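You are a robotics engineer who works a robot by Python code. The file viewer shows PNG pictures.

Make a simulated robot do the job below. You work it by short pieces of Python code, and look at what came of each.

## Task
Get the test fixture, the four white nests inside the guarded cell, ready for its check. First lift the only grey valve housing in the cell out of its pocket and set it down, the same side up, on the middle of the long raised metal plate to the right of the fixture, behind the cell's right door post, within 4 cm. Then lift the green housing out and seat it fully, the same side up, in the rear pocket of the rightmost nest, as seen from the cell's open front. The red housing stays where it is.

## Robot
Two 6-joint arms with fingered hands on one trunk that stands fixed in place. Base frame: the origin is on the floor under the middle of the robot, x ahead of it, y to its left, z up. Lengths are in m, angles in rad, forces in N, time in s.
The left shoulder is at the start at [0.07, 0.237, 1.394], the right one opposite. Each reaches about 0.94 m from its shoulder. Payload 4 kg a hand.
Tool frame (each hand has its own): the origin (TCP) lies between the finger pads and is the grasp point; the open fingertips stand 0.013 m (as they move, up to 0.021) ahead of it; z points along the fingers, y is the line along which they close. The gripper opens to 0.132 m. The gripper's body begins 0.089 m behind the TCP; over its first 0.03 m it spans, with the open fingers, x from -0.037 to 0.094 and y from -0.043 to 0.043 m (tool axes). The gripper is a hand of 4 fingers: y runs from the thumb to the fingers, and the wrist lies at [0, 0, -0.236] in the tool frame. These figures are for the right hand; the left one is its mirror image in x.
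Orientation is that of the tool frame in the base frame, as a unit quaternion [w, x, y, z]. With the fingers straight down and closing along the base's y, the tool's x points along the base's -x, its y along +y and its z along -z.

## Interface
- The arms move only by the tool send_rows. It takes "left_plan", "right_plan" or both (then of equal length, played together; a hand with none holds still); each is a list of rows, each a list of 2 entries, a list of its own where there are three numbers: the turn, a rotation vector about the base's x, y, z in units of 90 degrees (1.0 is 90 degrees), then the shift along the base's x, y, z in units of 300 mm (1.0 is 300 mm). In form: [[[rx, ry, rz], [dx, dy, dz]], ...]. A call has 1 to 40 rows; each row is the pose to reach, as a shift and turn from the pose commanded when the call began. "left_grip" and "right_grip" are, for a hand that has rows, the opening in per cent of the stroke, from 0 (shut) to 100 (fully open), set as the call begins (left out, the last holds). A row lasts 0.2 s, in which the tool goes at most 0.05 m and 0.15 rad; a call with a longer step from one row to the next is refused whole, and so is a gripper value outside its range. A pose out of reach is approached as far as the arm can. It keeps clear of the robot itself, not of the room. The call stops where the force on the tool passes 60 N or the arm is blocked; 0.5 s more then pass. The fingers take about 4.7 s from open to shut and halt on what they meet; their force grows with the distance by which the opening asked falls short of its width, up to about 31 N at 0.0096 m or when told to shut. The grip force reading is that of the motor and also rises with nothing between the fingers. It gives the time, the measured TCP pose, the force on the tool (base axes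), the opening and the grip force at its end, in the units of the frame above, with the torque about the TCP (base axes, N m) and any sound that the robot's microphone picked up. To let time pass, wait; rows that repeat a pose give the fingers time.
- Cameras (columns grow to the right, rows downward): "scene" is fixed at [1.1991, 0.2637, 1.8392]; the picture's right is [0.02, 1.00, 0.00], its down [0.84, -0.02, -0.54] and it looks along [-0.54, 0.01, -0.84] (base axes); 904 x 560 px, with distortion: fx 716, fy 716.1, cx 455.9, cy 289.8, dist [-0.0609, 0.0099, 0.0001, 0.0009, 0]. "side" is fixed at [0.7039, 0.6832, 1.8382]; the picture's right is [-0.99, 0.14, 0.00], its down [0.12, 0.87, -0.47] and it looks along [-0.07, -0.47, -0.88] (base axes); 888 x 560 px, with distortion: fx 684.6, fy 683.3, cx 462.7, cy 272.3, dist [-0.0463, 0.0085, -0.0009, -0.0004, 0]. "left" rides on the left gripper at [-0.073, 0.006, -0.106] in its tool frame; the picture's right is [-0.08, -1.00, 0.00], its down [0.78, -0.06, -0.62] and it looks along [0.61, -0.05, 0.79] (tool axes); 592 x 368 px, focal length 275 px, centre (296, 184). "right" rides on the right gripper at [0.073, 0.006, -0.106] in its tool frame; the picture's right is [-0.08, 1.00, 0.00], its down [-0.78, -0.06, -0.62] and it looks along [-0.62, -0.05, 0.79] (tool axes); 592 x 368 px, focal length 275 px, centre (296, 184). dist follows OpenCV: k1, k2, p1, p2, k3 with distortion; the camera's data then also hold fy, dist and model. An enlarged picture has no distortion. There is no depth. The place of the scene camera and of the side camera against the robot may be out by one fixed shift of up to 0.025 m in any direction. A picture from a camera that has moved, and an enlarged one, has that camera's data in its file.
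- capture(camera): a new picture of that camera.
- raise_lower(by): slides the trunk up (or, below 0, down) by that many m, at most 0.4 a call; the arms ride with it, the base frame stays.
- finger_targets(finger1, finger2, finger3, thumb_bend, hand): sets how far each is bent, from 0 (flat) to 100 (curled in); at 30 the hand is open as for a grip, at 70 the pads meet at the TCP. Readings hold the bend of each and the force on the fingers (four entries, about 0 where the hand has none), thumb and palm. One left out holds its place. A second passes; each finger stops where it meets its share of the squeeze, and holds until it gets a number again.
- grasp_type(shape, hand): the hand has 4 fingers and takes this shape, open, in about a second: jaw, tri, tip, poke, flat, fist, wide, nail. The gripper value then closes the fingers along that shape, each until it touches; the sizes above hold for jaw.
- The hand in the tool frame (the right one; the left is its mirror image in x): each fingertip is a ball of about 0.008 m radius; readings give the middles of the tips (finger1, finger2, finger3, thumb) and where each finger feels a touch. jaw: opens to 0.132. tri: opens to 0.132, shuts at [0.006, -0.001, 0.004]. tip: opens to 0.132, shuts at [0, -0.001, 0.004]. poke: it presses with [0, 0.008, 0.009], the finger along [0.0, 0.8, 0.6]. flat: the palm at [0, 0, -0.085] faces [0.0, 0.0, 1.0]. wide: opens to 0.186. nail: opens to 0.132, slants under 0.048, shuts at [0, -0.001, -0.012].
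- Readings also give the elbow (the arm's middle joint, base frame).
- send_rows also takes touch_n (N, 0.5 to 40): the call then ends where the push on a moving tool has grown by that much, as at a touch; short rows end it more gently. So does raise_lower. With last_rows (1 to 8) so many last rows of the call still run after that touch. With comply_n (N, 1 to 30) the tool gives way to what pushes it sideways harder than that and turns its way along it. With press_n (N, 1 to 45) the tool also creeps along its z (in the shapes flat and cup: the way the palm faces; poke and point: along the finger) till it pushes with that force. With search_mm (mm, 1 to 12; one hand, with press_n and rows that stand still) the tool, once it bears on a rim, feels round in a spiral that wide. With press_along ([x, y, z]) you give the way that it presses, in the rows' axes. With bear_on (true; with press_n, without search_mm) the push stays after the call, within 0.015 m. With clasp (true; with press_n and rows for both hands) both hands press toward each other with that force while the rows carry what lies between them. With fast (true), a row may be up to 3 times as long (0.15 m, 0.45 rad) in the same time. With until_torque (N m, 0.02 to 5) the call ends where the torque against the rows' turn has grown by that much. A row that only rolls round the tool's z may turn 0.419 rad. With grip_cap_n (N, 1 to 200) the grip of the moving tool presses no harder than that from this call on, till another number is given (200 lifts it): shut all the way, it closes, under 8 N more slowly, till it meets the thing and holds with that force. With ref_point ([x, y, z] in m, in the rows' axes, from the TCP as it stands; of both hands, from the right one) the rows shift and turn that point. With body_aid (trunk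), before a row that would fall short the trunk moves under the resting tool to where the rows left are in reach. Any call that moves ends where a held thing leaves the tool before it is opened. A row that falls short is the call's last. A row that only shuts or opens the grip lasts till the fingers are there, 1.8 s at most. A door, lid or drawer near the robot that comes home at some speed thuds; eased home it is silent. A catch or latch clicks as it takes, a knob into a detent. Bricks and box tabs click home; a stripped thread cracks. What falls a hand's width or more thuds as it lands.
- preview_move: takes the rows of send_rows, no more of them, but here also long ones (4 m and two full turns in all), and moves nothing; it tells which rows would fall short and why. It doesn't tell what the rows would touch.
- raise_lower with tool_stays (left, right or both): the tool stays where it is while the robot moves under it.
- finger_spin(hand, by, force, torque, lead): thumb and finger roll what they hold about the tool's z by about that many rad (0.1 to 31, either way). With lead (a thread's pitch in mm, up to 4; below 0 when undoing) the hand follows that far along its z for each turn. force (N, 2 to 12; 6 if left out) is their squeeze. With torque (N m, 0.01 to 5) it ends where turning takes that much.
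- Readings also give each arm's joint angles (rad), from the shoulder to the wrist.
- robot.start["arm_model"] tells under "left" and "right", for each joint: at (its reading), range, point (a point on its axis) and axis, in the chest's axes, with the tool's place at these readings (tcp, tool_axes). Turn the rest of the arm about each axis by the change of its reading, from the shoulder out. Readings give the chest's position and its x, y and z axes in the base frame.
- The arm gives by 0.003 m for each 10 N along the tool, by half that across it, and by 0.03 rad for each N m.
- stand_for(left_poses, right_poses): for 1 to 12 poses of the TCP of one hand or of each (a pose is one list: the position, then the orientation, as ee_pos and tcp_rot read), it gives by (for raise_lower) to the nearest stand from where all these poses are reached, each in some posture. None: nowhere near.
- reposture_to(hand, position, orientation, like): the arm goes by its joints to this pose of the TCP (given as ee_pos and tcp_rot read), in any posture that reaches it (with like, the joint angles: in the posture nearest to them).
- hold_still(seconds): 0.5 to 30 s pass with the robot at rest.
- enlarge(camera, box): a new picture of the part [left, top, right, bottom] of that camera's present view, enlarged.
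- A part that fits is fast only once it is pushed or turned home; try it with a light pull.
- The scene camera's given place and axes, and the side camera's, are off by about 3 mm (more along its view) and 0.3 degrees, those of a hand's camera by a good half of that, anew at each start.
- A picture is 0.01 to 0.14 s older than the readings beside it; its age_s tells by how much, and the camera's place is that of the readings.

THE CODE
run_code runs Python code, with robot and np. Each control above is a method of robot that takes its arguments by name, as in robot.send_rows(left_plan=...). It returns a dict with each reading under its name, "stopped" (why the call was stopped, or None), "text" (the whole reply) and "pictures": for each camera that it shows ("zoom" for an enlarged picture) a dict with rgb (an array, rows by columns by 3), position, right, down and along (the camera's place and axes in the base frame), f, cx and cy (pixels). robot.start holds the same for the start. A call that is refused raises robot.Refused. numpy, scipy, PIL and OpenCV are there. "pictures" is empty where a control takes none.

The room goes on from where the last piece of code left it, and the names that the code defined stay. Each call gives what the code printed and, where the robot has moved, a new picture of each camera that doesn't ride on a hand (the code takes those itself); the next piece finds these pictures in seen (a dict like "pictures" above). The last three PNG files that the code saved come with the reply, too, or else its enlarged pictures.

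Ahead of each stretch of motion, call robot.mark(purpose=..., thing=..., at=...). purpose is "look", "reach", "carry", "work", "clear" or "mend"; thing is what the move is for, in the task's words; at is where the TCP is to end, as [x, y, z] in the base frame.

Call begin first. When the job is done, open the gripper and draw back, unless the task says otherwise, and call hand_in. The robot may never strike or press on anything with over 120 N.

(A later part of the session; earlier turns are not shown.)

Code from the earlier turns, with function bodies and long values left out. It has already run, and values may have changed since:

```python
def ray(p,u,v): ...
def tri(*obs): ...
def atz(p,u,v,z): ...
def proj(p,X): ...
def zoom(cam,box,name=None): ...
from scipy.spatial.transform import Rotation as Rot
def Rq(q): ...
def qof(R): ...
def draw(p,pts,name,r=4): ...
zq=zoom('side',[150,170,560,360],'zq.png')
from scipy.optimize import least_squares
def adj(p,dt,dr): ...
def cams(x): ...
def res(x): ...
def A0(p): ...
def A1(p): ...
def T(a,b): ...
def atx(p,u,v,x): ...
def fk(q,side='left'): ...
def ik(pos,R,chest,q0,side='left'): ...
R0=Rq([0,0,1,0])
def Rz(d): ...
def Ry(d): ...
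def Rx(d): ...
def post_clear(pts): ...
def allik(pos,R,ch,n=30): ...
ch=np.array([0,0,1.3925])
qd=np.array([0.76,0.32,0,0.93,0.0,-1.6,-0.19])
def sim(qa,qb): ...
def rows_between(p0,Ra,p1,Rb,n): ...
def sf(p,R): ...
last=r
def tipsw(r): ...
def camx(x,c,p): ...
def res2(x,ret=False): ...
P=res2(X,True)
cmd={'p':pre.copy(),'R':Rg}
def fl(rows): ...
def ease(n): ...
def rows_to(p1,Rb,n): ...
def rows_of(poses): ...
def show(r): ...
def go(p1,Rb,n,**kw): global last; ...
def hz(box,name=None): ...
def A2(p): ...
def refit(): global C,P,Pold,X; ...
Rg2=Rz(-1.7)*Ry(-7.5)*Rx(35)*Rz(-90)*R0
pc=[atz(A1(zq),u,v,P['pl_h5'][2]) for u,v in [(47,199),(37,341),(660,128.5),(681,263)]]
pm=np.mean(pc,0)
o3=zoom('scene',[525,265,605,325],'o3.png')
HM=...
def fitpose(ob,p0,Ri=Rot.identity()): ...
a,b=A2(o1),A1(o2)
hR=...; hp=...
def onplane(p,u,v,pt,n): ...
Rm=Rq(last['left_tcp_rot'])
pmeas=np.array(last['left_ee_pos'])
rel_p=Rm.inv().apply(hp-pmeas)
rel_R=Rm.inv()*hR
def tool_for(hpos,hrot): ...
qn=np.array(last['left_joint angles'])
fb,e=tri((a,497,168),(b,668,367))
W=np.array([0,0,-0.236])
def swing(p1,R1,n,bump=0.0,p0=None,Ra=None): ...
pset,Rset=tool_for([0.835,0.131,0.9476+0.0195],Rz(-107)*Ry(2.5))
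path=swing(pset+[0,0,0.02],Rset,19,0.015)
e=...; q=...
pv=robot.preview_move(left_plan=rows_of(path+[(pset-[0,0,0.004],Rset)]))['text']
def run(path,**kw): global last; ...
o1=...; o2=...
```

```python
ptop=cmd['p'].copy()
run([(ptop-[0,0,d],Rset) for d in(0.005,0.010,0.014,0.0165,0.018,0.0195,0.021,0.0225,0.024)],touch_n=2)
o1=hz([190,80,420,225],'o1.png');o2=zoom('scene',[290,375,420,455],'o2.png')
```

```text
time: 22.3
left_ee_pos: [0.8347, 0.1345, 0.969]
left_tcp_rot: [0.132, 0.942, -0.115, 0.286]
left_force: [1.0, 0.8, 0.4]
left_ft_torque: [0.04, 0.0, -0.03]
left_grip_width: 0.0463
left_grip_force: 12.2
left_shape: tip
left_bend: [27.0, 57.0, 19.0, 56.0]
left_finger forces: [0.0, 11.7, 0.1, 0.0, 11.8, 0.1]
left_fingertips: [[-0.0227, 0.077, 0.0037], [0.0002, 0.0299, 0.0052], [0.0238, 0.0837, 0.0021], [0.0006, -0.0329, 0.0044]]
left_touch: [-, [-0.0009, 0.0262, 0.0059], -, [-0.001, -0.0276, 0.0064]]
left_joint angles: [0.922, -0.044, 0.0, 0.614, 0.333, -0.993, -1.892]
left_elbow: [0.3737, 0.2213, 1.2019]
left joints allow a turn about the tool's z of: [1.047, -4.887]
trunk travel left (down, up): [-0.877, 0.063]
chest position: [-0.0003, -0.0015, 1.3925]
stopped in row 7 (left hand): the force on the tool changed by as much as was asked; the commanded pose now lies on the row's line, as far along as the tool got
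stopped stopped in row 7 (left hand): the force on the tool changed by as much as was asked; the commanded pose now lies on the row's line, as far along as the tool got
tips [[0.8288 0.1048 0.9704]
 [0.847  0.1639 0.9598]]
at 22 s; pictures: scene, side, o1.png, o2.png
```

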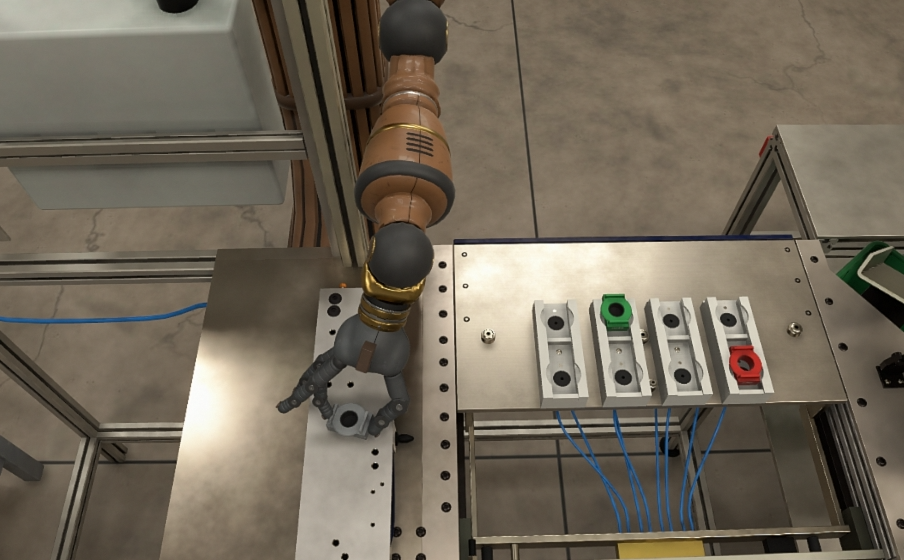

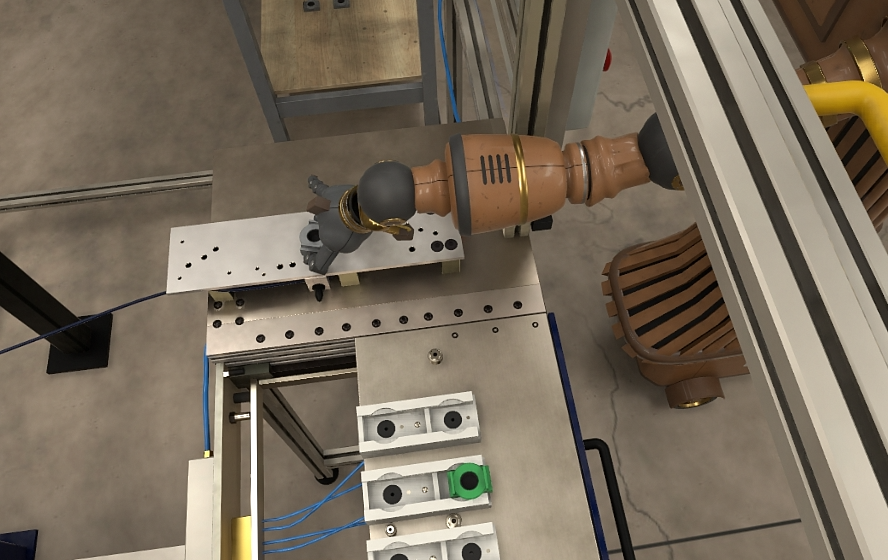

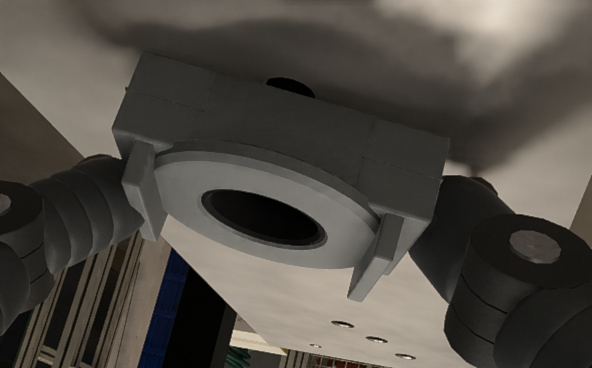

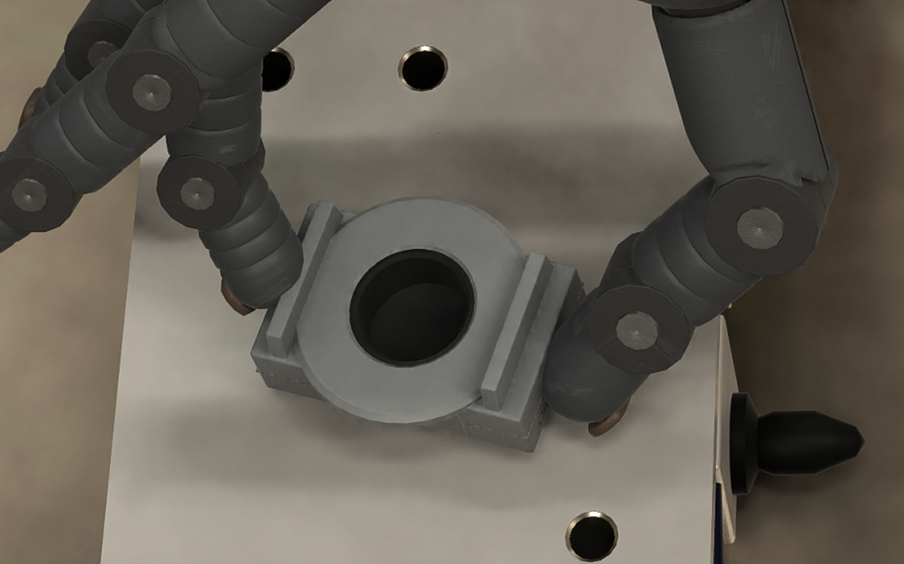

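```python
a,b=A2(o1),A0(o2)
hp2,hR2=fitpose([('c',a,264,218),('Rrr',a,122,181),('Rrl',a,141,238),('Frr',a,374,255),('Frl',a,347,299),('c',b,411,306),('Rrr',b,319,201),('Rrl',b,266,335),('Frr',b,530,253),('Frl',b,480,388)],[0.835,0.13,0.97],Rz(-107))
print('hole',tri((a,342,324),(b,592,537)),P['pl_h6'])
for sx in(-1,1):
  for sy in(-1,1):print(hp2+hR2.apply([0.027*sx,0.016*sy,-0.018]))
```

```text
pose [0.8367 0.1293 0.9695] rpy [   0.7328    3.2898 -106.8596] rms 0.705835490451482
hole (array([0.8814, 0.1527, 0.974 ]), [0.012404431868189306, 0.012404431868189264]) [0.8742 0.1621 0.9474]
[0.8297 0.1606 0.9529]
[0.8603 0.1513 0.9533]
[0.8141 0.109  0.9498]
[0.8447 0.0997 0.9502]
at 22 s; pictures: none, as the robot has not moved
```

```python
o3=hz([230,30,400,140]);draw(A2(o3),[P['pl_h5'],P['pl_h4'],P['pl_h3']],'o3.png',2)
o4=hz(None);draw(A2(o4),[P[k] for k in P if k.startswith('pl_h')]+pc[:2],'o4.png',2)
```

```text
at 22 s; pictures: o3.png, o4.png
```

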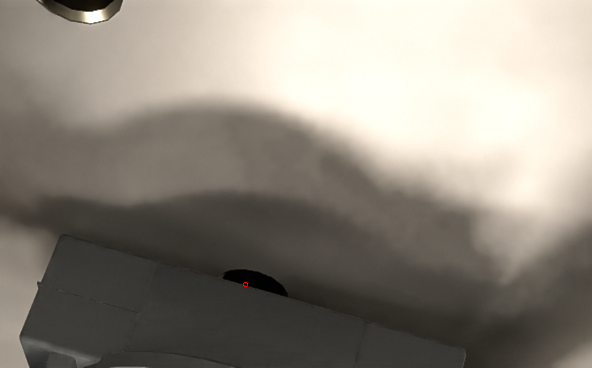

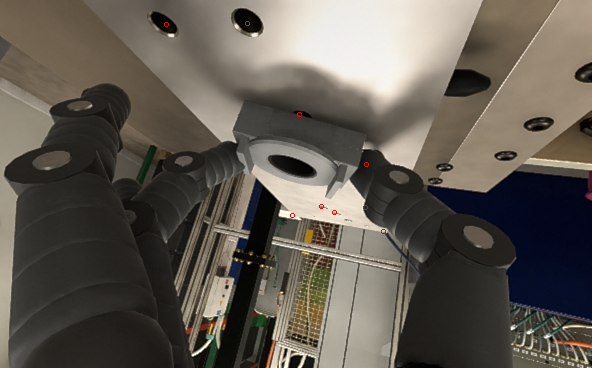

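```python
piv=tipsw(last)[3];dR=Rot.from_rotvec(hR2.apply([0,1,0])*np.radians(2.0))
go(piv+dR.apply(cmd['p']-piv)-[0,0,0.0003],dR*cmd['R'],2)
robot.mark(purpose='clear',thing='grey valve housing',at=[float(v) for v in cmd['p']+[0,0,0.04]])
go(cmd['p'],cmd['R'],1,left_grip=50)
o1=hz([190,80,420,225],'o1.png');o2=zoom('scene',[290,375,420,455],'o2.png')
```

```text
time: 23.1
left_ee_pos: [0.8333, 0.1347, 0.9682]
left_tcp_rot: [0.116, 0.943, -0.12, 0.288]
left_force: [0.7, -0.1, 2.0]
left_ft_torque: [-0.03, 0.02, -0.01]
left_grip_width: 0.0461
left_grip_force: 12.4
left_shape: tip
left_bend: [27.0, 56.0, 19.0, 56.0]
left_finger forces: [0.1, 12.7, 0.0, 0.1, 10.5, 0.0]
left_fingertips: [[-0.0227, 0.077, 0.0037], [0.0003, 0.0308, 0.0048], [0.0238, 0.0837, 0.0021], [0.0006, -0.0329, 0.0044]]
left_touch: [-, [-0.001, 0.0259, 0.0056], -, [-0.0014, -0.0265, 0.0054]]
left_joint angles: [0.909, -0.052, 0.0, 0.641, 0.29, -0.998, -1.88]
left_elbow: [0.3721, 0.2186, 1.1988]
left joints allow a turn about the tool's z of: [1.047, -4.887]
trunk travel left (down, up): [-0.877, 0.063]
chest position: [-0.0006, -0.0015, 1.3925]
stopped None
tips [[0.827  0.1042 0.9691]
 [0.8457 0.1644 0.9601]]
time: 24.6
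left_ee_pos: [0.8333, 0.1345, 0.9686]
left_tcp_rot: [0.114, 0.943, -0.121, 0.287]
left_force: [1.1, -1.2, 2.2]
left_mean force: [0.17, -0.49, 2.03]
left_ft_torque: [0.12, -0.06, 0.01]
left_grip_width: 0.0691
left_grip_force: 0.1
left_shape: tip
left_bend: [2.0, 50.0, 7.0, 48.0]
left_finger forces: [0.0, 0.1, 0.2, 0.0, 2.6, 0.1]
left_fingertips: [[-0.023, 0.1017, -0.0108], [0.0002, 0.0408, 0.0046], [0.0233, 0.0964, -0.0069], [-0.0002, -0.0459, 0.0031]]
left_touch: [-, -, -, [-0.0052, -0.051, 0.0132]]
left_joint angles: [0.908, -0.054, 0.0, 0.642, 0.284, -0.998, -1.88]
left_elbow: [0.3722, 0.2205, 1.1994]
left joints allow a turn about the tool's z of: [1.047, -4.887]
trunk travel left (down, up): [-0.877, 0.063]
chest position: [-0.0008, -0.0018, 1.3925]
stopped None
tips [[0.8238 0.0946 0.9709]
 [0.8482 0.177  0.9593]]
at 25 s; pictures: scene, side, o1.png, o2.png
```

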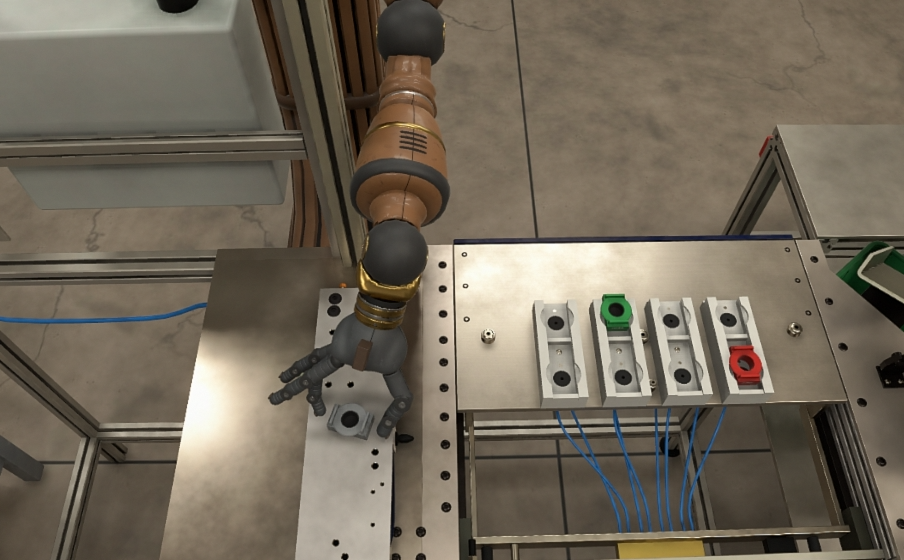

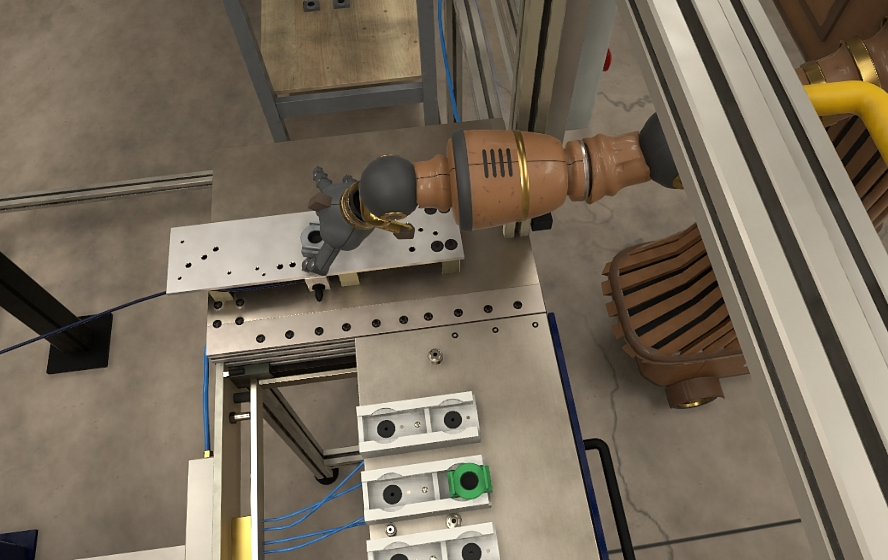

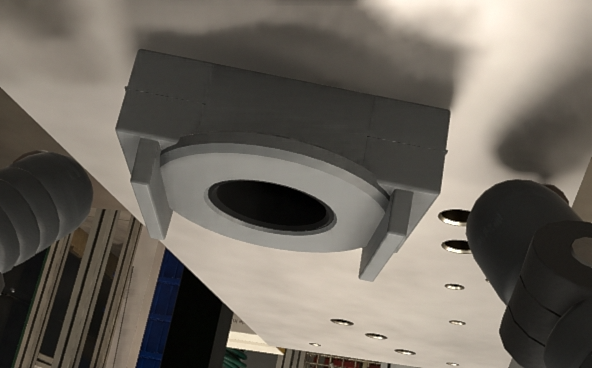

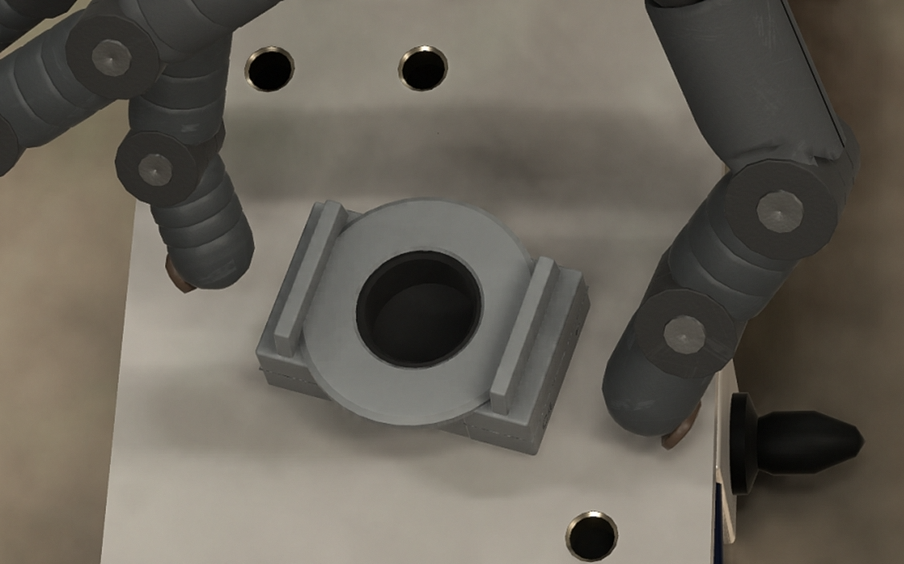

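```python
a,b=A2(o1),A0(o2)
hp3,hR3=fitpose([('c',a,271,207),('Rrr',a,130,179),('Rrl',a,150,238),('Frr',a,386,229),('Frl',a,358,277),('c',b,419,308),('Rrr',b,327,199),('Rrl',b,273,334),('Frr',b,540,256),('Frl',b,490,391)],[0.835,0.13,0.97],Rz(-107))
print('off middle',hp3-pm)
for pit,roll in((-9.5,15),(-10.5,15),(-11.5,18)):
  for x in(0.758,0.761,0.764,0.768):
    R=Ry(pit)*Rx(roll)*Rz(-90)*R0
    pth=swing([0.74,0.419,0.99],R,8)+[(np.array([x,0.419,0.96]),R),(np.array([x,0.419,0.939]),R)]
    q,e,_=ik(pth[-1][0],R,ch,qd)
    print(pit,roll,x,round(q[3],2),robot.preview_move(left_plan=rows_of(pth))['text'].split('\n')[0])
```

```text
pose [0.8363 0.1307 0.9678] rpy [   0.5899   -0.2496 -106.4834] rms 0.8269229306631914
off middle [-0.003   0.0033  0.0202]
-9.5 15 0.758 0.35 every row is in reach
-9.5 15 0.761 0.18 every row is in reach
-9.5 15 0.764 0.18 left hand would fall short: row 10 (row 10: the arm is stretched; short by 0.004 m and 0.0 rad; the last pose is in reach with the trunk moved by -0.05 m; with body_aid the robot looks for a place from which the rows are in reach)
-9.5 15 0.768 0.18 left hand would fall short: row 10 (row 10: the arm is stretched; short by 0.013 m and 0.0 rad; the last pose is in reach with the trunk moved by -0.05 m; with body_aid the robot looks for a place from which the rows are in reach)
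-10.5 15 0.758 0.44 every row is in reach
-10.5 15 0.761 0.37 every row is in reach
-10.5 15 0.764 0.24 every row is in reach
-10.5 15 0.768 0.18 left hand would fall short: row 10 (row 10: the arm is stretched; short by 0.004 m and 0.0 rad; the last pose is in reach with the trunk moved by -0.05 m; with body_aid the robot looks for a place from which the rows are in reach)
-11.5 18 0.758 0.51 every row is in reach
-11.5 18 0.761 0.45 every row is in reach
-11.5 18 0.764 0.39 every row is in reach
-11.5 18 0.768 0.22 every row is in reach
at 25 s; pictures: scene, side
```

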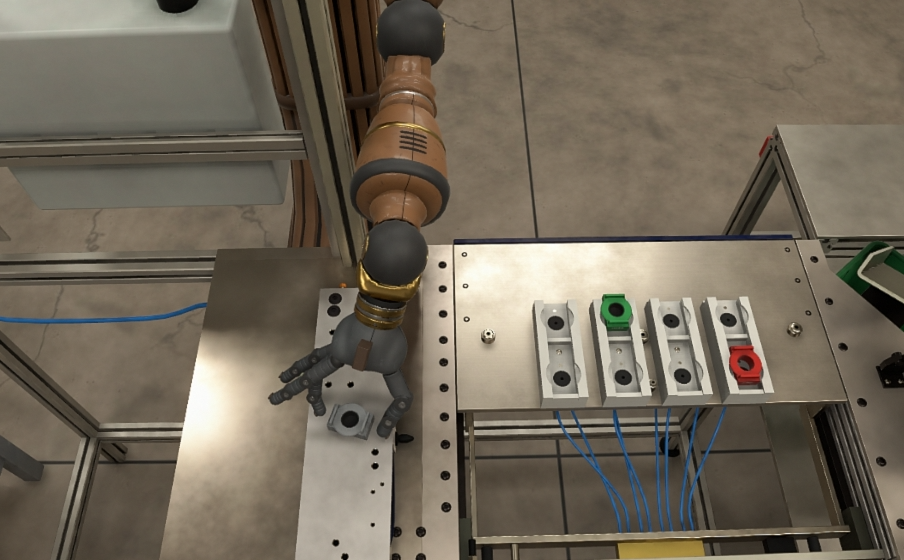

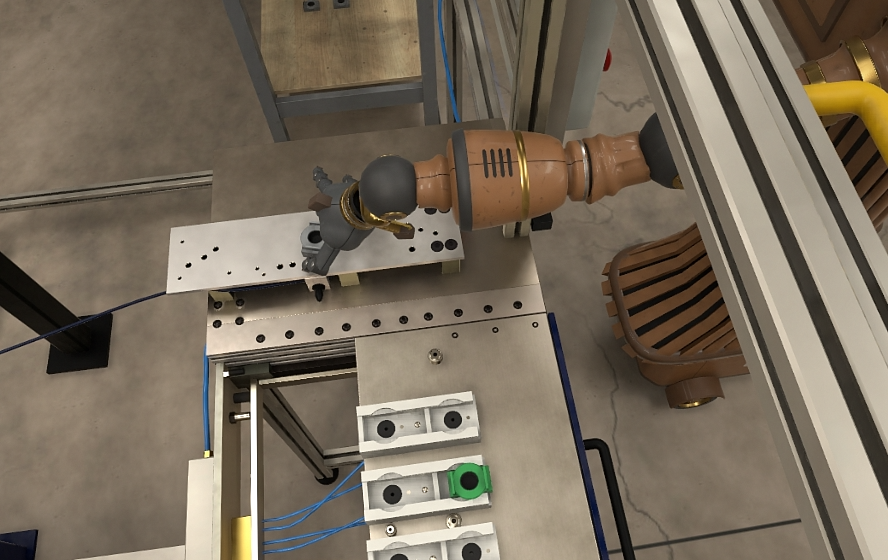

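```python
Rgg=Rz(-0.8)*Ry(-5.5)*Rx(18)*Rz(-90)*R0
ftc=np.array([0.0002,0.030,0.0052])
pgg=np.array([0.6888,0.5092,0.9412])-Rgg.apply(ftc);print(pgg,pgg+Rgg.apply([0.0006,-0.0329,0.0044]))
p0=cmd['p'].copy();Ra=cmd['R']
run([(p0+[0,0,d],Ra) for d in(0.006,0.02,0.036)])
robot.mark(purpose='reach',thing='green housing',at=[float(v) for v in pgg])
path=swing(pgg+[0,0,0.04],Rgg,19,0.022)+[(pgg+[0,0,d],Rgg) for d in(0.027,0.018)]
pv=robot.preview_move(left_plan=rows_of(path))['text'];print(pv)
q=np.array(last['left_joint angles'])
for p,R in path:
    q,e,pts=ik(p,R,ch,q);print(p.round(3),round(post_clear(pts),3),end='; ')
if pv.startswith('every row'):
    run(path)
    t4=tipsw(last)
    o1=hz([170,70,430,232]);draw(A2(o1),list(P.values())+list(t4),'o1.png',2)
    o2=zoom('side',[410,435,530,515]);draw(A1(o2),t4,'o2.png')
```

```text
[0.6584 0.5078 0.9432] [0.6261 0.5102 0.9361]
time: 25.7
left_ee_pos: [0.8343, 0.1339, 1.0039]
left_tcp_rot: [0.116, 0.944, -0.12, 0.287]
left_force: [0.2, 0.4, -0.2]
left_ft_torque: [-0.01, -0.01, -0.03]
left_grip_width: 0.0672
left_grip_force: 0.1
left_shape: tip
left_bend: [1.0, 50.0, 5.0, 49.0]
left_finger forces: [0.1, 0.1, 0.0, 0.0, 0.0, 0.0]
left_fingertips: [[-0.0227, 0.1033, -0.0128], [0.0002, 0.0408, 0.0046], [0.0233, 0.0979, -0.0083], [0.0002, -0.0432, 0.0034]]
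left_joint angles: [0.901, -0.054, 0.0, 0.759, 0.269, -1.105, -1.843]
left_elbow: [0.3716, 0.2173, 1.1936]
left joints allow a turn about the tool's z of: [1.047, -4.712]
trunk travel left (down, up): [-0.877, 0.063]
chest position: [-0.0002, -0.0015, 1.3924]
stopped None
tips [[0.8249 0.094  1.0064]
 [0.8489 0.1737 0.9948]]
every row is in reach
left fingertips at the last pose, as now bent (base frame): [[0.759, 0.481, 0.976], [0.699, 0.509, 0.961], [0.754, 0.526, 0.986], [0.615, 0.51, 0.954]]
[0.834 0.144 1.005] 0.073; [0.833 0.158 1.007] 0.08; [0.831 0.176 1.009] 0.087; [0.829 0.198 1.011] 0.097; [0.824 0.222 1.013] 0.106; [0.818 0.248 1.014] 0.117; [0.81  0.275 1.015] 0.129; [0.8   0.304 1.016] 0.141; [0.789 0.332 1.015] 0.154; [0.775 0.36  1.013] 0.167; [0.761 0.386 1.01 ] 0.181; [0.745 0.41  1.007] 0.194; [0.729 0.432 1.003] 0.206; [0.714 0.452 0.999] 0.218; [0.699 0.468 0.995] 0.229; [0.686 0.482 0.991] 0.238; [0.674 0.494 0.988] 0.246; [0.665 0.502 0.985] 0.252; [0.658 0.508 0.983] 0.257; [0.658 0.508 0.97 ] 0.256; [0.658 0.508 0.961] 0.255; time: 30.3
left_ee_pos: [0.6586, 0.5092, 0.9619]
left_tcp_rot: [-0.076, 0.697, 0.698, 0.146]
left_force: [0.9, 0.2, -0.8]
left_ft_torque: [-0.01, 0.03, 0.01]
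left_grip_width: 0.0668
left_grip_force: 0.1
left_shape: tip
left_bend: [1.0, 50.0, 5.0, 49.0]
left_finger forces: [0.0, 0.1, 0.0, 0.0, 0.0, 0.1]
left_fingertips: [[-0.0227, 0.1033, -0.0128], [0.0002, 0.0408, 0.0046], [0.0233, 0.0979, -0.0083], [0.0002, -0.0432, 0.0034]]
left_joint angles: [0.667, 0.37, 0.0, 1.072, 0.003, -1.604, -0.209]
left_elbow: [0.2996, 0.3658, 1.1503]
left joints allow a turn about the tool's z of: [2.793, -3.142]
trunk travel left (down, up): [-0.877, 0.063]
chest position: [-0.0003, -0.0014, 1.3925]
stopped None
tips [[0.6996 0.5102 0.9616]
 [0.6159 0.5111 0.9545]]
at 30 s; pictures: scene, side, o1.png, o2.png
```

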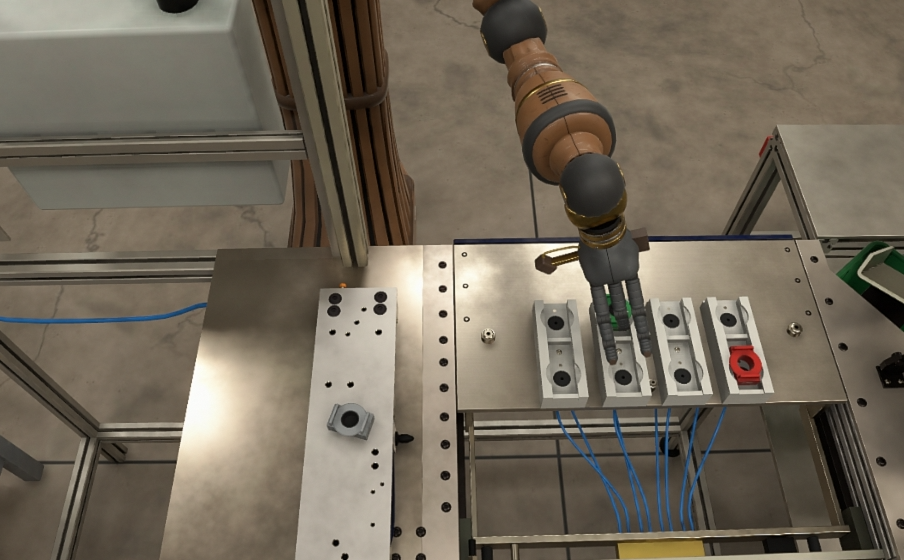

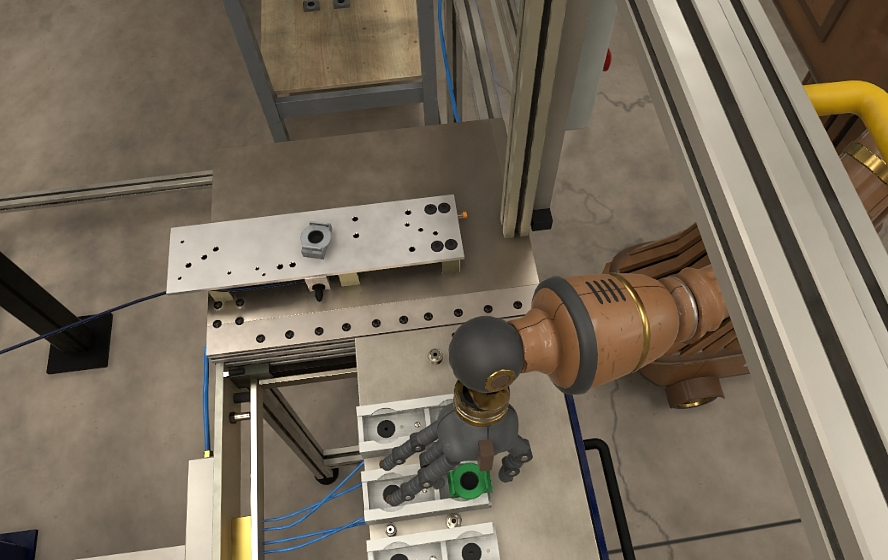

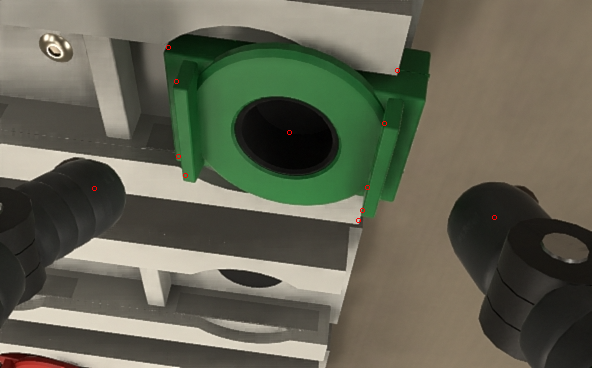

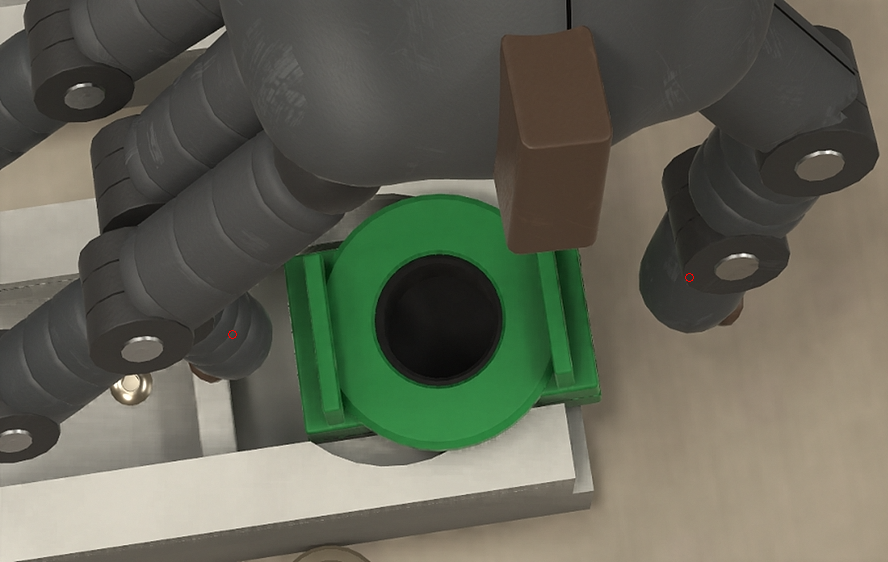

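```python
go(cmd['p']+[0.0004,-0.0008,-0.0197],Rgg,5,touch_n=3)
tz=tipsw(last)[1]
if abs(tz[2]-0.9418)<0.0012 and abs(tz[1]-0.5093)<0.002:
    go(cmd['p'],cmd['R'],1,left_grip=29,grip_cap_n=12)
o1=hz([190,90,410,227],'o1.png')
o2=zoom('side',[410,440,530,520],'o2.png')
```

```text
time: 31.8
left_ee_pos: [0.6589, 0.5077, 0.9412]
left_tcp_rot: [-0.076, 0.697, 0.698, 0.146]
left_force: [0.6, 0.1, 0.4]
left_ft_torque: [0.01, 0.05, 0.0]
left_grip_width: 0.0668
left_grip_force: 0.1
left_shape: tip
left_bend: [1.0, 50.0, 5.0, 49.0]
left_finger forces: [0.1, 0.0, 0.0, 0.1, 0.0, 0.0]
left_fingertips: [[-0.0227, 0.1033, -0.0128], [0.0002, 0.0408, 0.0046], [0.0233, 0.0979, -0.0083], [0.0002, -0.0432, 0.0034]]
left_joint angles: [0.66, 0.36, 0.0, 1.023, -0.005, -1.55, -0.202]
left_elbow: [0.3033, 0.3606, 1.1486]
left joints allow a turn about the tool's z of: [2.793, -3.142]
trunk travel left (down, up): [-0.877, 0.063]
chest position: [-0.0003, -0.0015, 1.3925]
stopped None
tips [[0.6999 0.5087 0.9409]
 [0.6162 0.5096 0.9338]]
time: 33.1
left_ee_pos: [0.6583, 0.5074, 0.9425]
left_tcp_rot: [-0.075, 0.697, 0.698, 0.146]
left_force: [0.7, -0.4, 2.2]
left_mean force: [0.08, 0.35, 0.98]
left_ft_torque: [0.01, -0.07, 0.01]
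left_grip_width: 0.0474
left_grip_force: 12.1
left_shape: tip
left_bend: [13.0, 57.0, 15.0, 55.0]
left_finger forces: [0.0, 12.9, 0.0, 0.0, 10.3, 0.0]
left_fingertips: [[-0.0235, 0.091, -0.0032], [0.0004, 0.0296, 0.003], [0.0229, 0.088, -0.001], [-0.0003, -0.0332, 0.0035]]
left_touch: [-, [-0.0006, 0.0262, 0.0058], -, [0.0, -0.027, 0.0049]]
left_joint angles: [0.66, 0.36, 0.0, 1.026, -0.005, -1.552, -0.201]
left_elbow: [0.3033, 0.3606, 1.1486]
left joints allow a turn about the tool's z of: [2.793, -3.142]
trunk travel left (down, up): [-0.877, 0.063]
chest position: [-0.0005, -0.0016, 1.3925]
stopped None
tips [[0.688  0.5083 0.9427]
 [0.6256 0.5087 0.9358]]
at 33 s; pictures: scene, side, o1.png, o2.png
```

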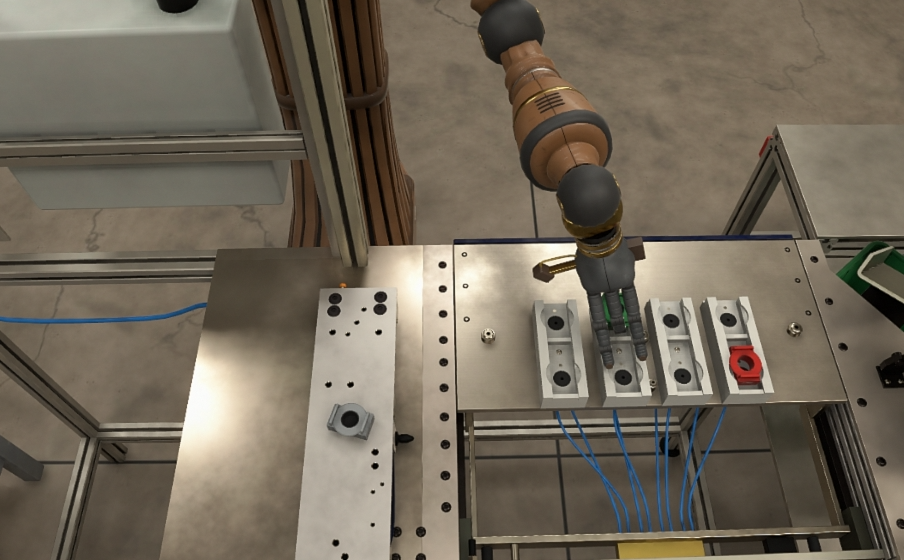

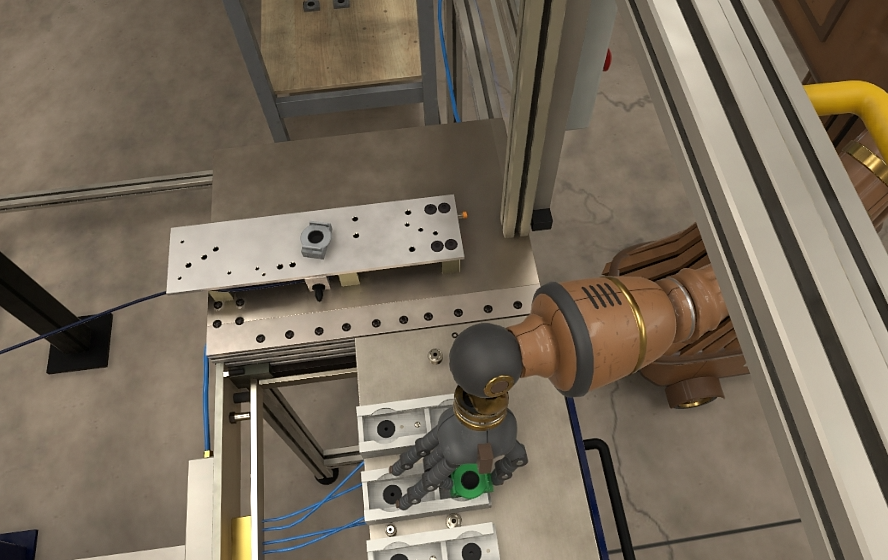

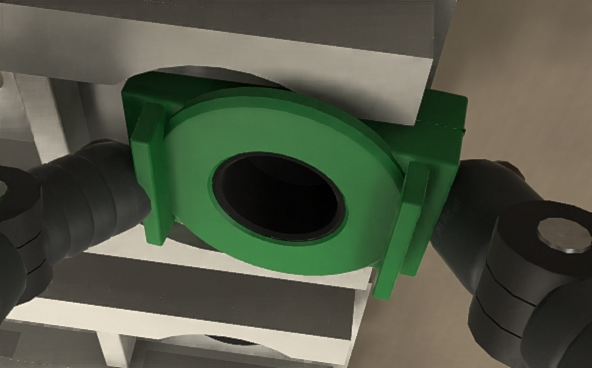

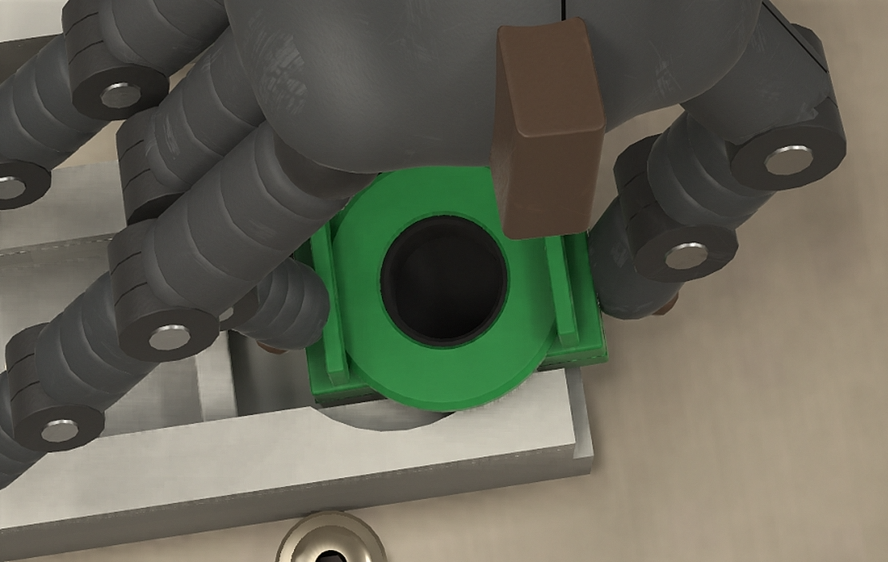

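```python
robot.mark(purpose='carry',thing='green housing',at=[0.758,0.419,0.942])
p0=cmd['p'].copy();Ra=cmd['R'];Rpl=Ry(-5.0)*Ra
pe=np.array([0.757,0.4192,0.968])
from scipy.interpolate import PchipInterpolator
tt=[0,2,4,6,9,12,14,16]
zz=[p0[2],p0[2]+0.009,p0[2]+0.027,p0[2]+0.041,p0[2]+0.046,p0[2]+0.041,pe[2]+0.006,pe[2]]
ss=[0,0,0,0.08,0.48,0.88,0.99,1]
fz=PchipInterpolator(tt,zz);fs=PchipInterpolator(tt,ss)
path=[]
for t in range(1,17):
    s=float(fs(t));p=p0+(pe-p0)*s;p[2]=fz(t);path.append((p,Ry(-5.0*s)*Ra))
pv=robot.preview_move(left_plan=rows_of(path))['text'];print(pv)
if pv.startswith('every row'):
    run(path)
    o1=hz([190,50,410,220],'o1.png')
    o2=zoom('side',[335,385,445,460],'o2.png')
    o3=zoom('scene',[515,335,615,410],'o3.png')
```

```text
every row is in reach
left fingertips at the last pose, as now bent (base frame): [[0.846, 0.396, 0.981], [0.786, 0.421, 0.971], [0.841, 0.44, 0.993], [0.723, 0.421, 0.96]]
time: 36.7
left_ee_pos: [0.7553, 0.4215, 0.9698]
left_tcp_rot: [-0.046, 0.689, 0.702, 0.174]
left_force: [-0.1, -0.9, 0.0]
left_ft_torque: [0.01, 0.01, 0.02]
left_grip_width: 0.0462
left_grip_force: 12.5
left_shape: tip
left_bend: [15.0, 57.0, 19.0, 55.0]
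left_finger forces: [0.0, 12.0, 0.0, 0.0, 10.0, 0.0]
left_fingertips: [[-0.0229, 0.0889, -0.0006], [0.0, 0.0302, 0.005], [0.0231, 0.0836, 0.0025], [0.0004, -0.0325, 0.003]]
left_touch: [-, [0.0001, 0.0257, 0.006], -, [0.0003, -0.0269, 0.005]]
left_joint angles: [0.955, 0.171, 0.0, 0.627, -0.192, -1.37, -0.093]
left_elbow: [0.3767, 0.2978, 1.2145]
left joints allow a turn about the tool's z of: [2.793, -2.967]
trunk travel left (down, up): [-0.877, 0.063]
chest position: [-0.0002, -0.0013, 1.3925]
stopped None
tips [[0.7859 0.4227 0.9706]
 [0.7238 0.4231 0.9612]]
at 37 s; pictures: scene, side, o1.png, o2.png, o3.png
```

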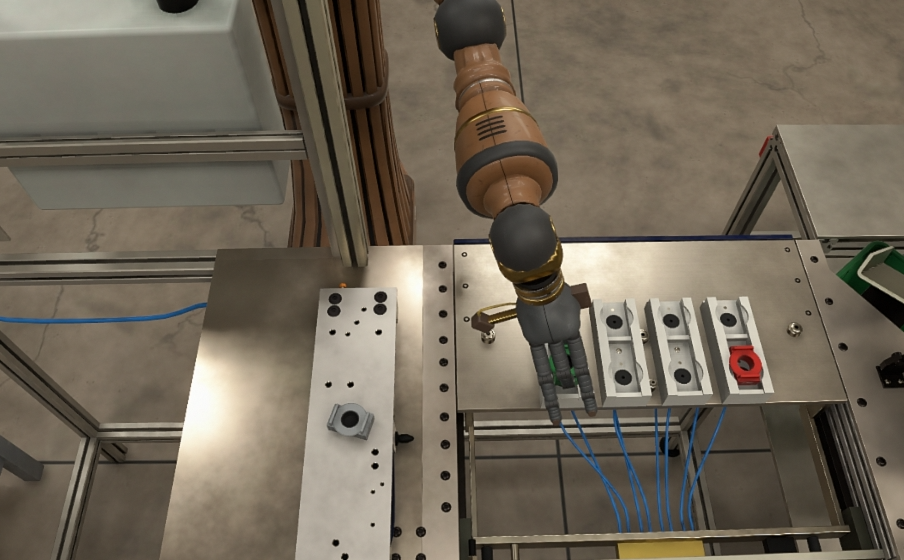

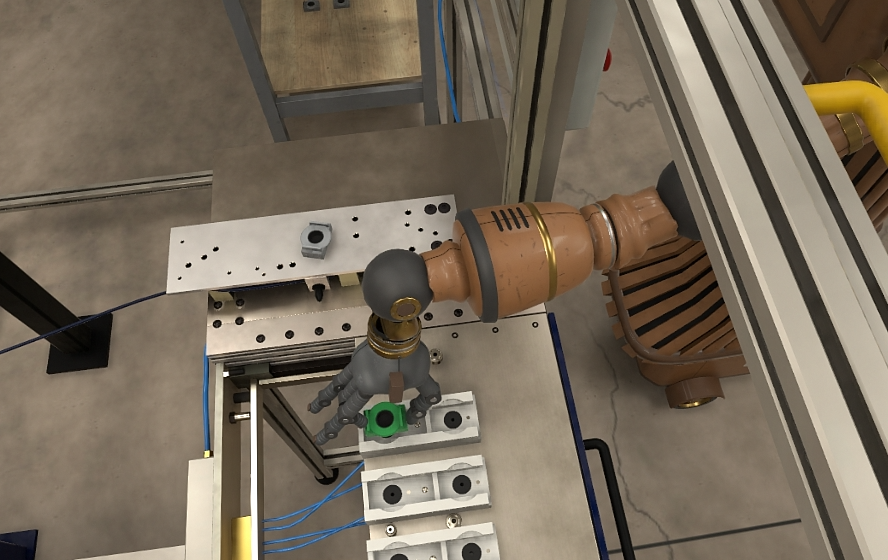

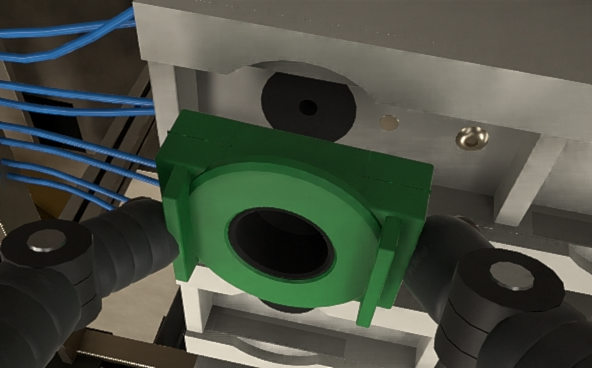

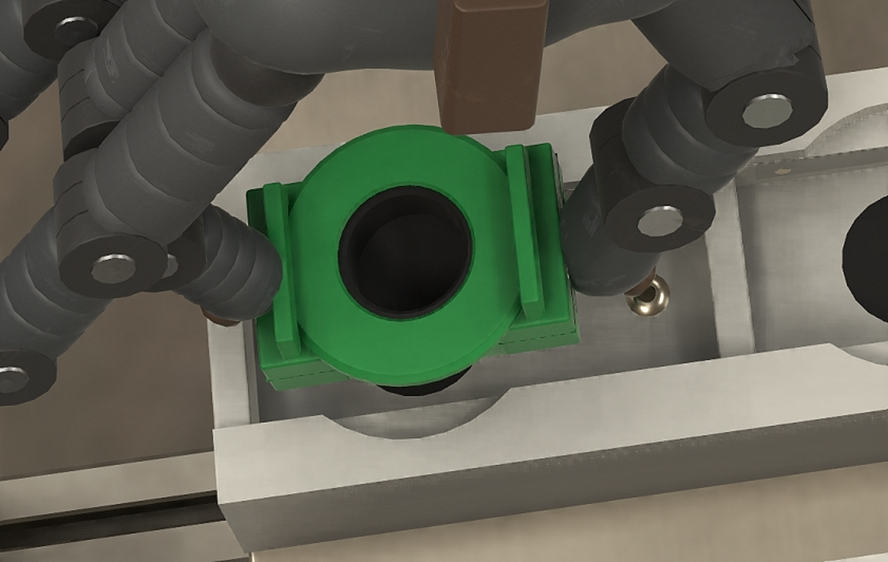

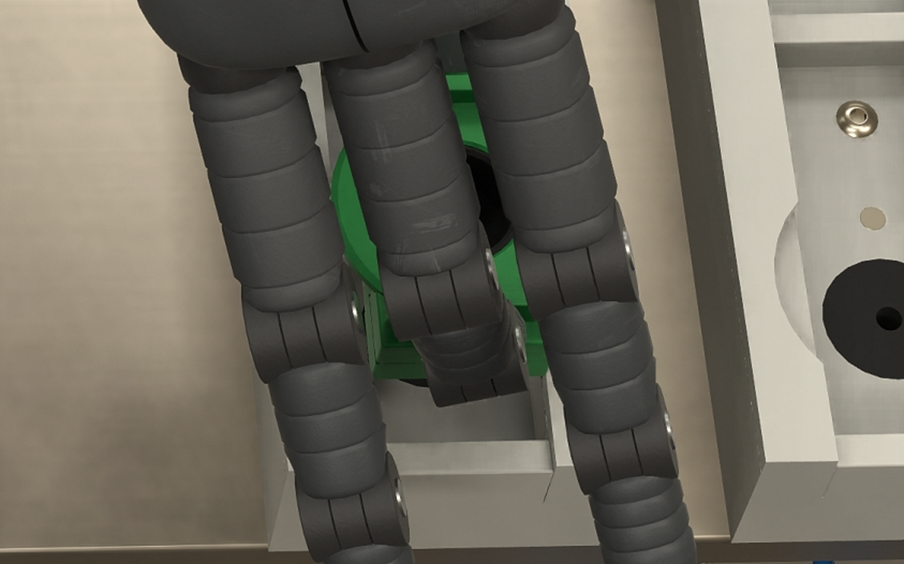

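```python
a,b=A2(o1),A1(o2)
ref=[('rear1_hole',308,107),('dot',389,122),('n1_rr',140,59),('screw',471,139)]
for k,u,v in ref:print(k,proj(a,P[k]),u,v)
def fixcam(a,ref):
    s=least_squares(lambda x:np.r_[np.concatenate([proj(adj(a,x,[0,0,0]),P[k])-[u,v] for k,u,v in ref]),x/0.001],np.zeros(3),x_scale=.001);print('cam fix',s.x,s.fun.round(1));return adj(a,s.x,[0,0,0])
a=fixcam(a,ref)
HM.update({'Bfr':[-0.0268,-0.016,-0.0176],'Brr':[0.0268,-0.016,-0.0176],'Brl':[0.0268,0.016,-0.0176],'Bfl':[-0.0268,0.016,-0.0176]})
for k in('Rrr','Rrl','Frr','Frl'):HM[k][2]=0.006
gp,gR=fitpose([('c',a,281,243),('Rrr',a,163,197),('Rrl',a,174,280),('Frr',a,378,249),('Frl',a,357,323),('Bfr',a,434,165),('Brr',a,183,109),
 ('c',b,406,252),('Rrr',b,263,185),('Rrl',b,274,341),('Frr',b,505,147),('Frl',b,521,304),('Brl',b,272,390),('Bfl',b,580,343)],[0.76,0.42,0.968])
print('scene check: rear bottom right corner',proj(A0(o3),gp+gR.apply(HM['Brr'])),proj(A0(o3),gp+gR.apply(HM['Brl'])),'flange right',proj(A0(o3),gp+gR.apply([0,-0.0228,-0.002])))
for k in('arc_r_f','arc_r_r','arc_l_f','arc_l_r','rear1_hole','rwall_r_f','n1_rri','n1_rli','screw'):print(k,P[k])
print(cmd['p'])
```

```text
rear1_hole [307.9159 100.239 ] 308 107
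dot [388.9676 114.8361] 389 122
n1_rr [134.7505 -10.425 ] 140 59
screw [471.3426 135.6756] 471 139
cam fix [ 0.0006 -0.0095  0.0036] [  1.   14.1  -3.8  12.9   9.2 -35.   -8.6  15.8   0.6  -9.5   3.6]
pose [0.7601 0.4194 0.9658] rpy [-0.663   2.1864 -0.2757] rms 1.5006574943757494
scene check: rear bottom right corner [365.7396 383.9234] [540.2988 381.7475] flange right [326.9194 214.4228]
arc_r_f [0.7446 0.4025 0.9359]
arc_r_r [0.7786 0.4024 0.9362]
arc_l_f [0.7452 0.4385 0.9367]
arc_l_r [0.7789 0.4383 0.9363]
rear1_hole [0.762  0.4205 0.9202]
rwall_r_f [0.7917 0.4028 0.9336]
n1_rri [0.798  0.4025 0.9359]
n1_rli [0.7983 0.4383 0.9365]
screw [0.7195 0.4207 0.922 ]
[0.757  0.4192 0.968 ]
at 37 s; pictures: none, as the robot has not moved
```

```python
ref=[('rear1_hole',308,107),('dot',389,122),('n1_rri',140,59),('screw',471,141),('arc_r_r',227,74)]
a=fixcam(A2(o1),ref);c=A0(o3)
gp,gR=fitpose([('c',a,281,243),('Rrr',a,163,197),('Rrl',a,174,280),('Frr',a,378,249),('Frl',a,357,323),('Bfr',a,434,165),('Brr',a,183,109),
 ('c',b,406,252),('Rrr',b,263,185),('Rrl',b,274,341),('Frr',b,505,147),('Frl',b,521,304),('Brl',b,272,390),('Bfl',b,580,343),('Brr',c,373,379),('Brl',c,547,376)],[0.76,0.42,0.968])
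print('scene check',proj(c,gp+gR.apply(HM['Brr'])),proj(c,gp+gR.apply(HM['Brl'])),'flange right (331)',proj(c,gp+gR.apply([0,-0.0228,-0.002])))
Rm=Rq(last['left_tcp_rot']);pmeas=np.array(last['left_ee_pos'])
rel_p=Rm.inv().apply(gp-pmeas);rel_R=Rm.inv()*gR
for pit in(0,0.8):
    pf,Rf=tool_for([0.7615,0.4204,0.938],Rz(-0.25)*Ry(pit));print(pf,(Rf*(Rz(-90)*R0).inv()).as_euler('xyz',degrees=True),ik(pf,Rf,ch,qd)[:2])
    print(pf+Rf.apply(last['left_fingertips']))
    print(robot.preview_move(left_plan=rows_of([(pf,Rf)]))['text'])
```

```text
cam fix [ 0.0001 -0.0007 -0.0022] [-1.3  0.9 -0.9  0.6  2.2 -2.5 -0.2  2.6 -0.  -1.5  0.1 -0.7 -2.2]
pose [0.7594 0.4202 0.9666] rpy [-0.145   2.5165 -0.1839] rms 0.44158034090146253
scene check [371.2136 378.7547] [545.9947 375.703 ] flange right (331) [331.4968 209.5533]
[0.7572 0.4217 0.941 ] [ 18.1954 -12.9389  -0.6902] (array([ 0.9206,  0.1706,  0.    ,  0.6045, -0.1902, -1.2737, -0.0665]), np.float64(6.878391154371267e-12))
[[0.8451 0.3987 0.9545]
 [0.7877 0.4229 0.9431]
 [0.8379 0.4434 0.9644]
 [0.7262 0.4234 0.9311]]
every row is in reach
left fingertips at the last pose, as now bent (base frame): [[0.844, 0.399, 0.956], [0.786, 0.423, 0.944], [0.836, 0.444, 0.965], [0.725, 0.423, 0.932]]
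[0.7573 0.4217 0.9411] [ 18.1891 -12.1389  -0.6888] (array([ 0.9415,  0.169 ,  0.    ,  0.5676, -0.1957, -1.2709, -0.068 ]), np.float64(6.256365839718717e-11))
[[0.8453 0.3987 0.9533]
 [0.7878 0.4229 0.9428]
 [0.8383 0.4434 0.9634]
 [0.7261 0.4234 0.9316]]
every row is in reach
left fingertips at the last pose, as now bent (base frame): [[0.844, 0.399, 0.955], [0.787, 0.423, 0.944], [0.836, 0.444, 0.964], [0.725, 0.423, 0.932]]
at 37 s; pictures: scene, side
```

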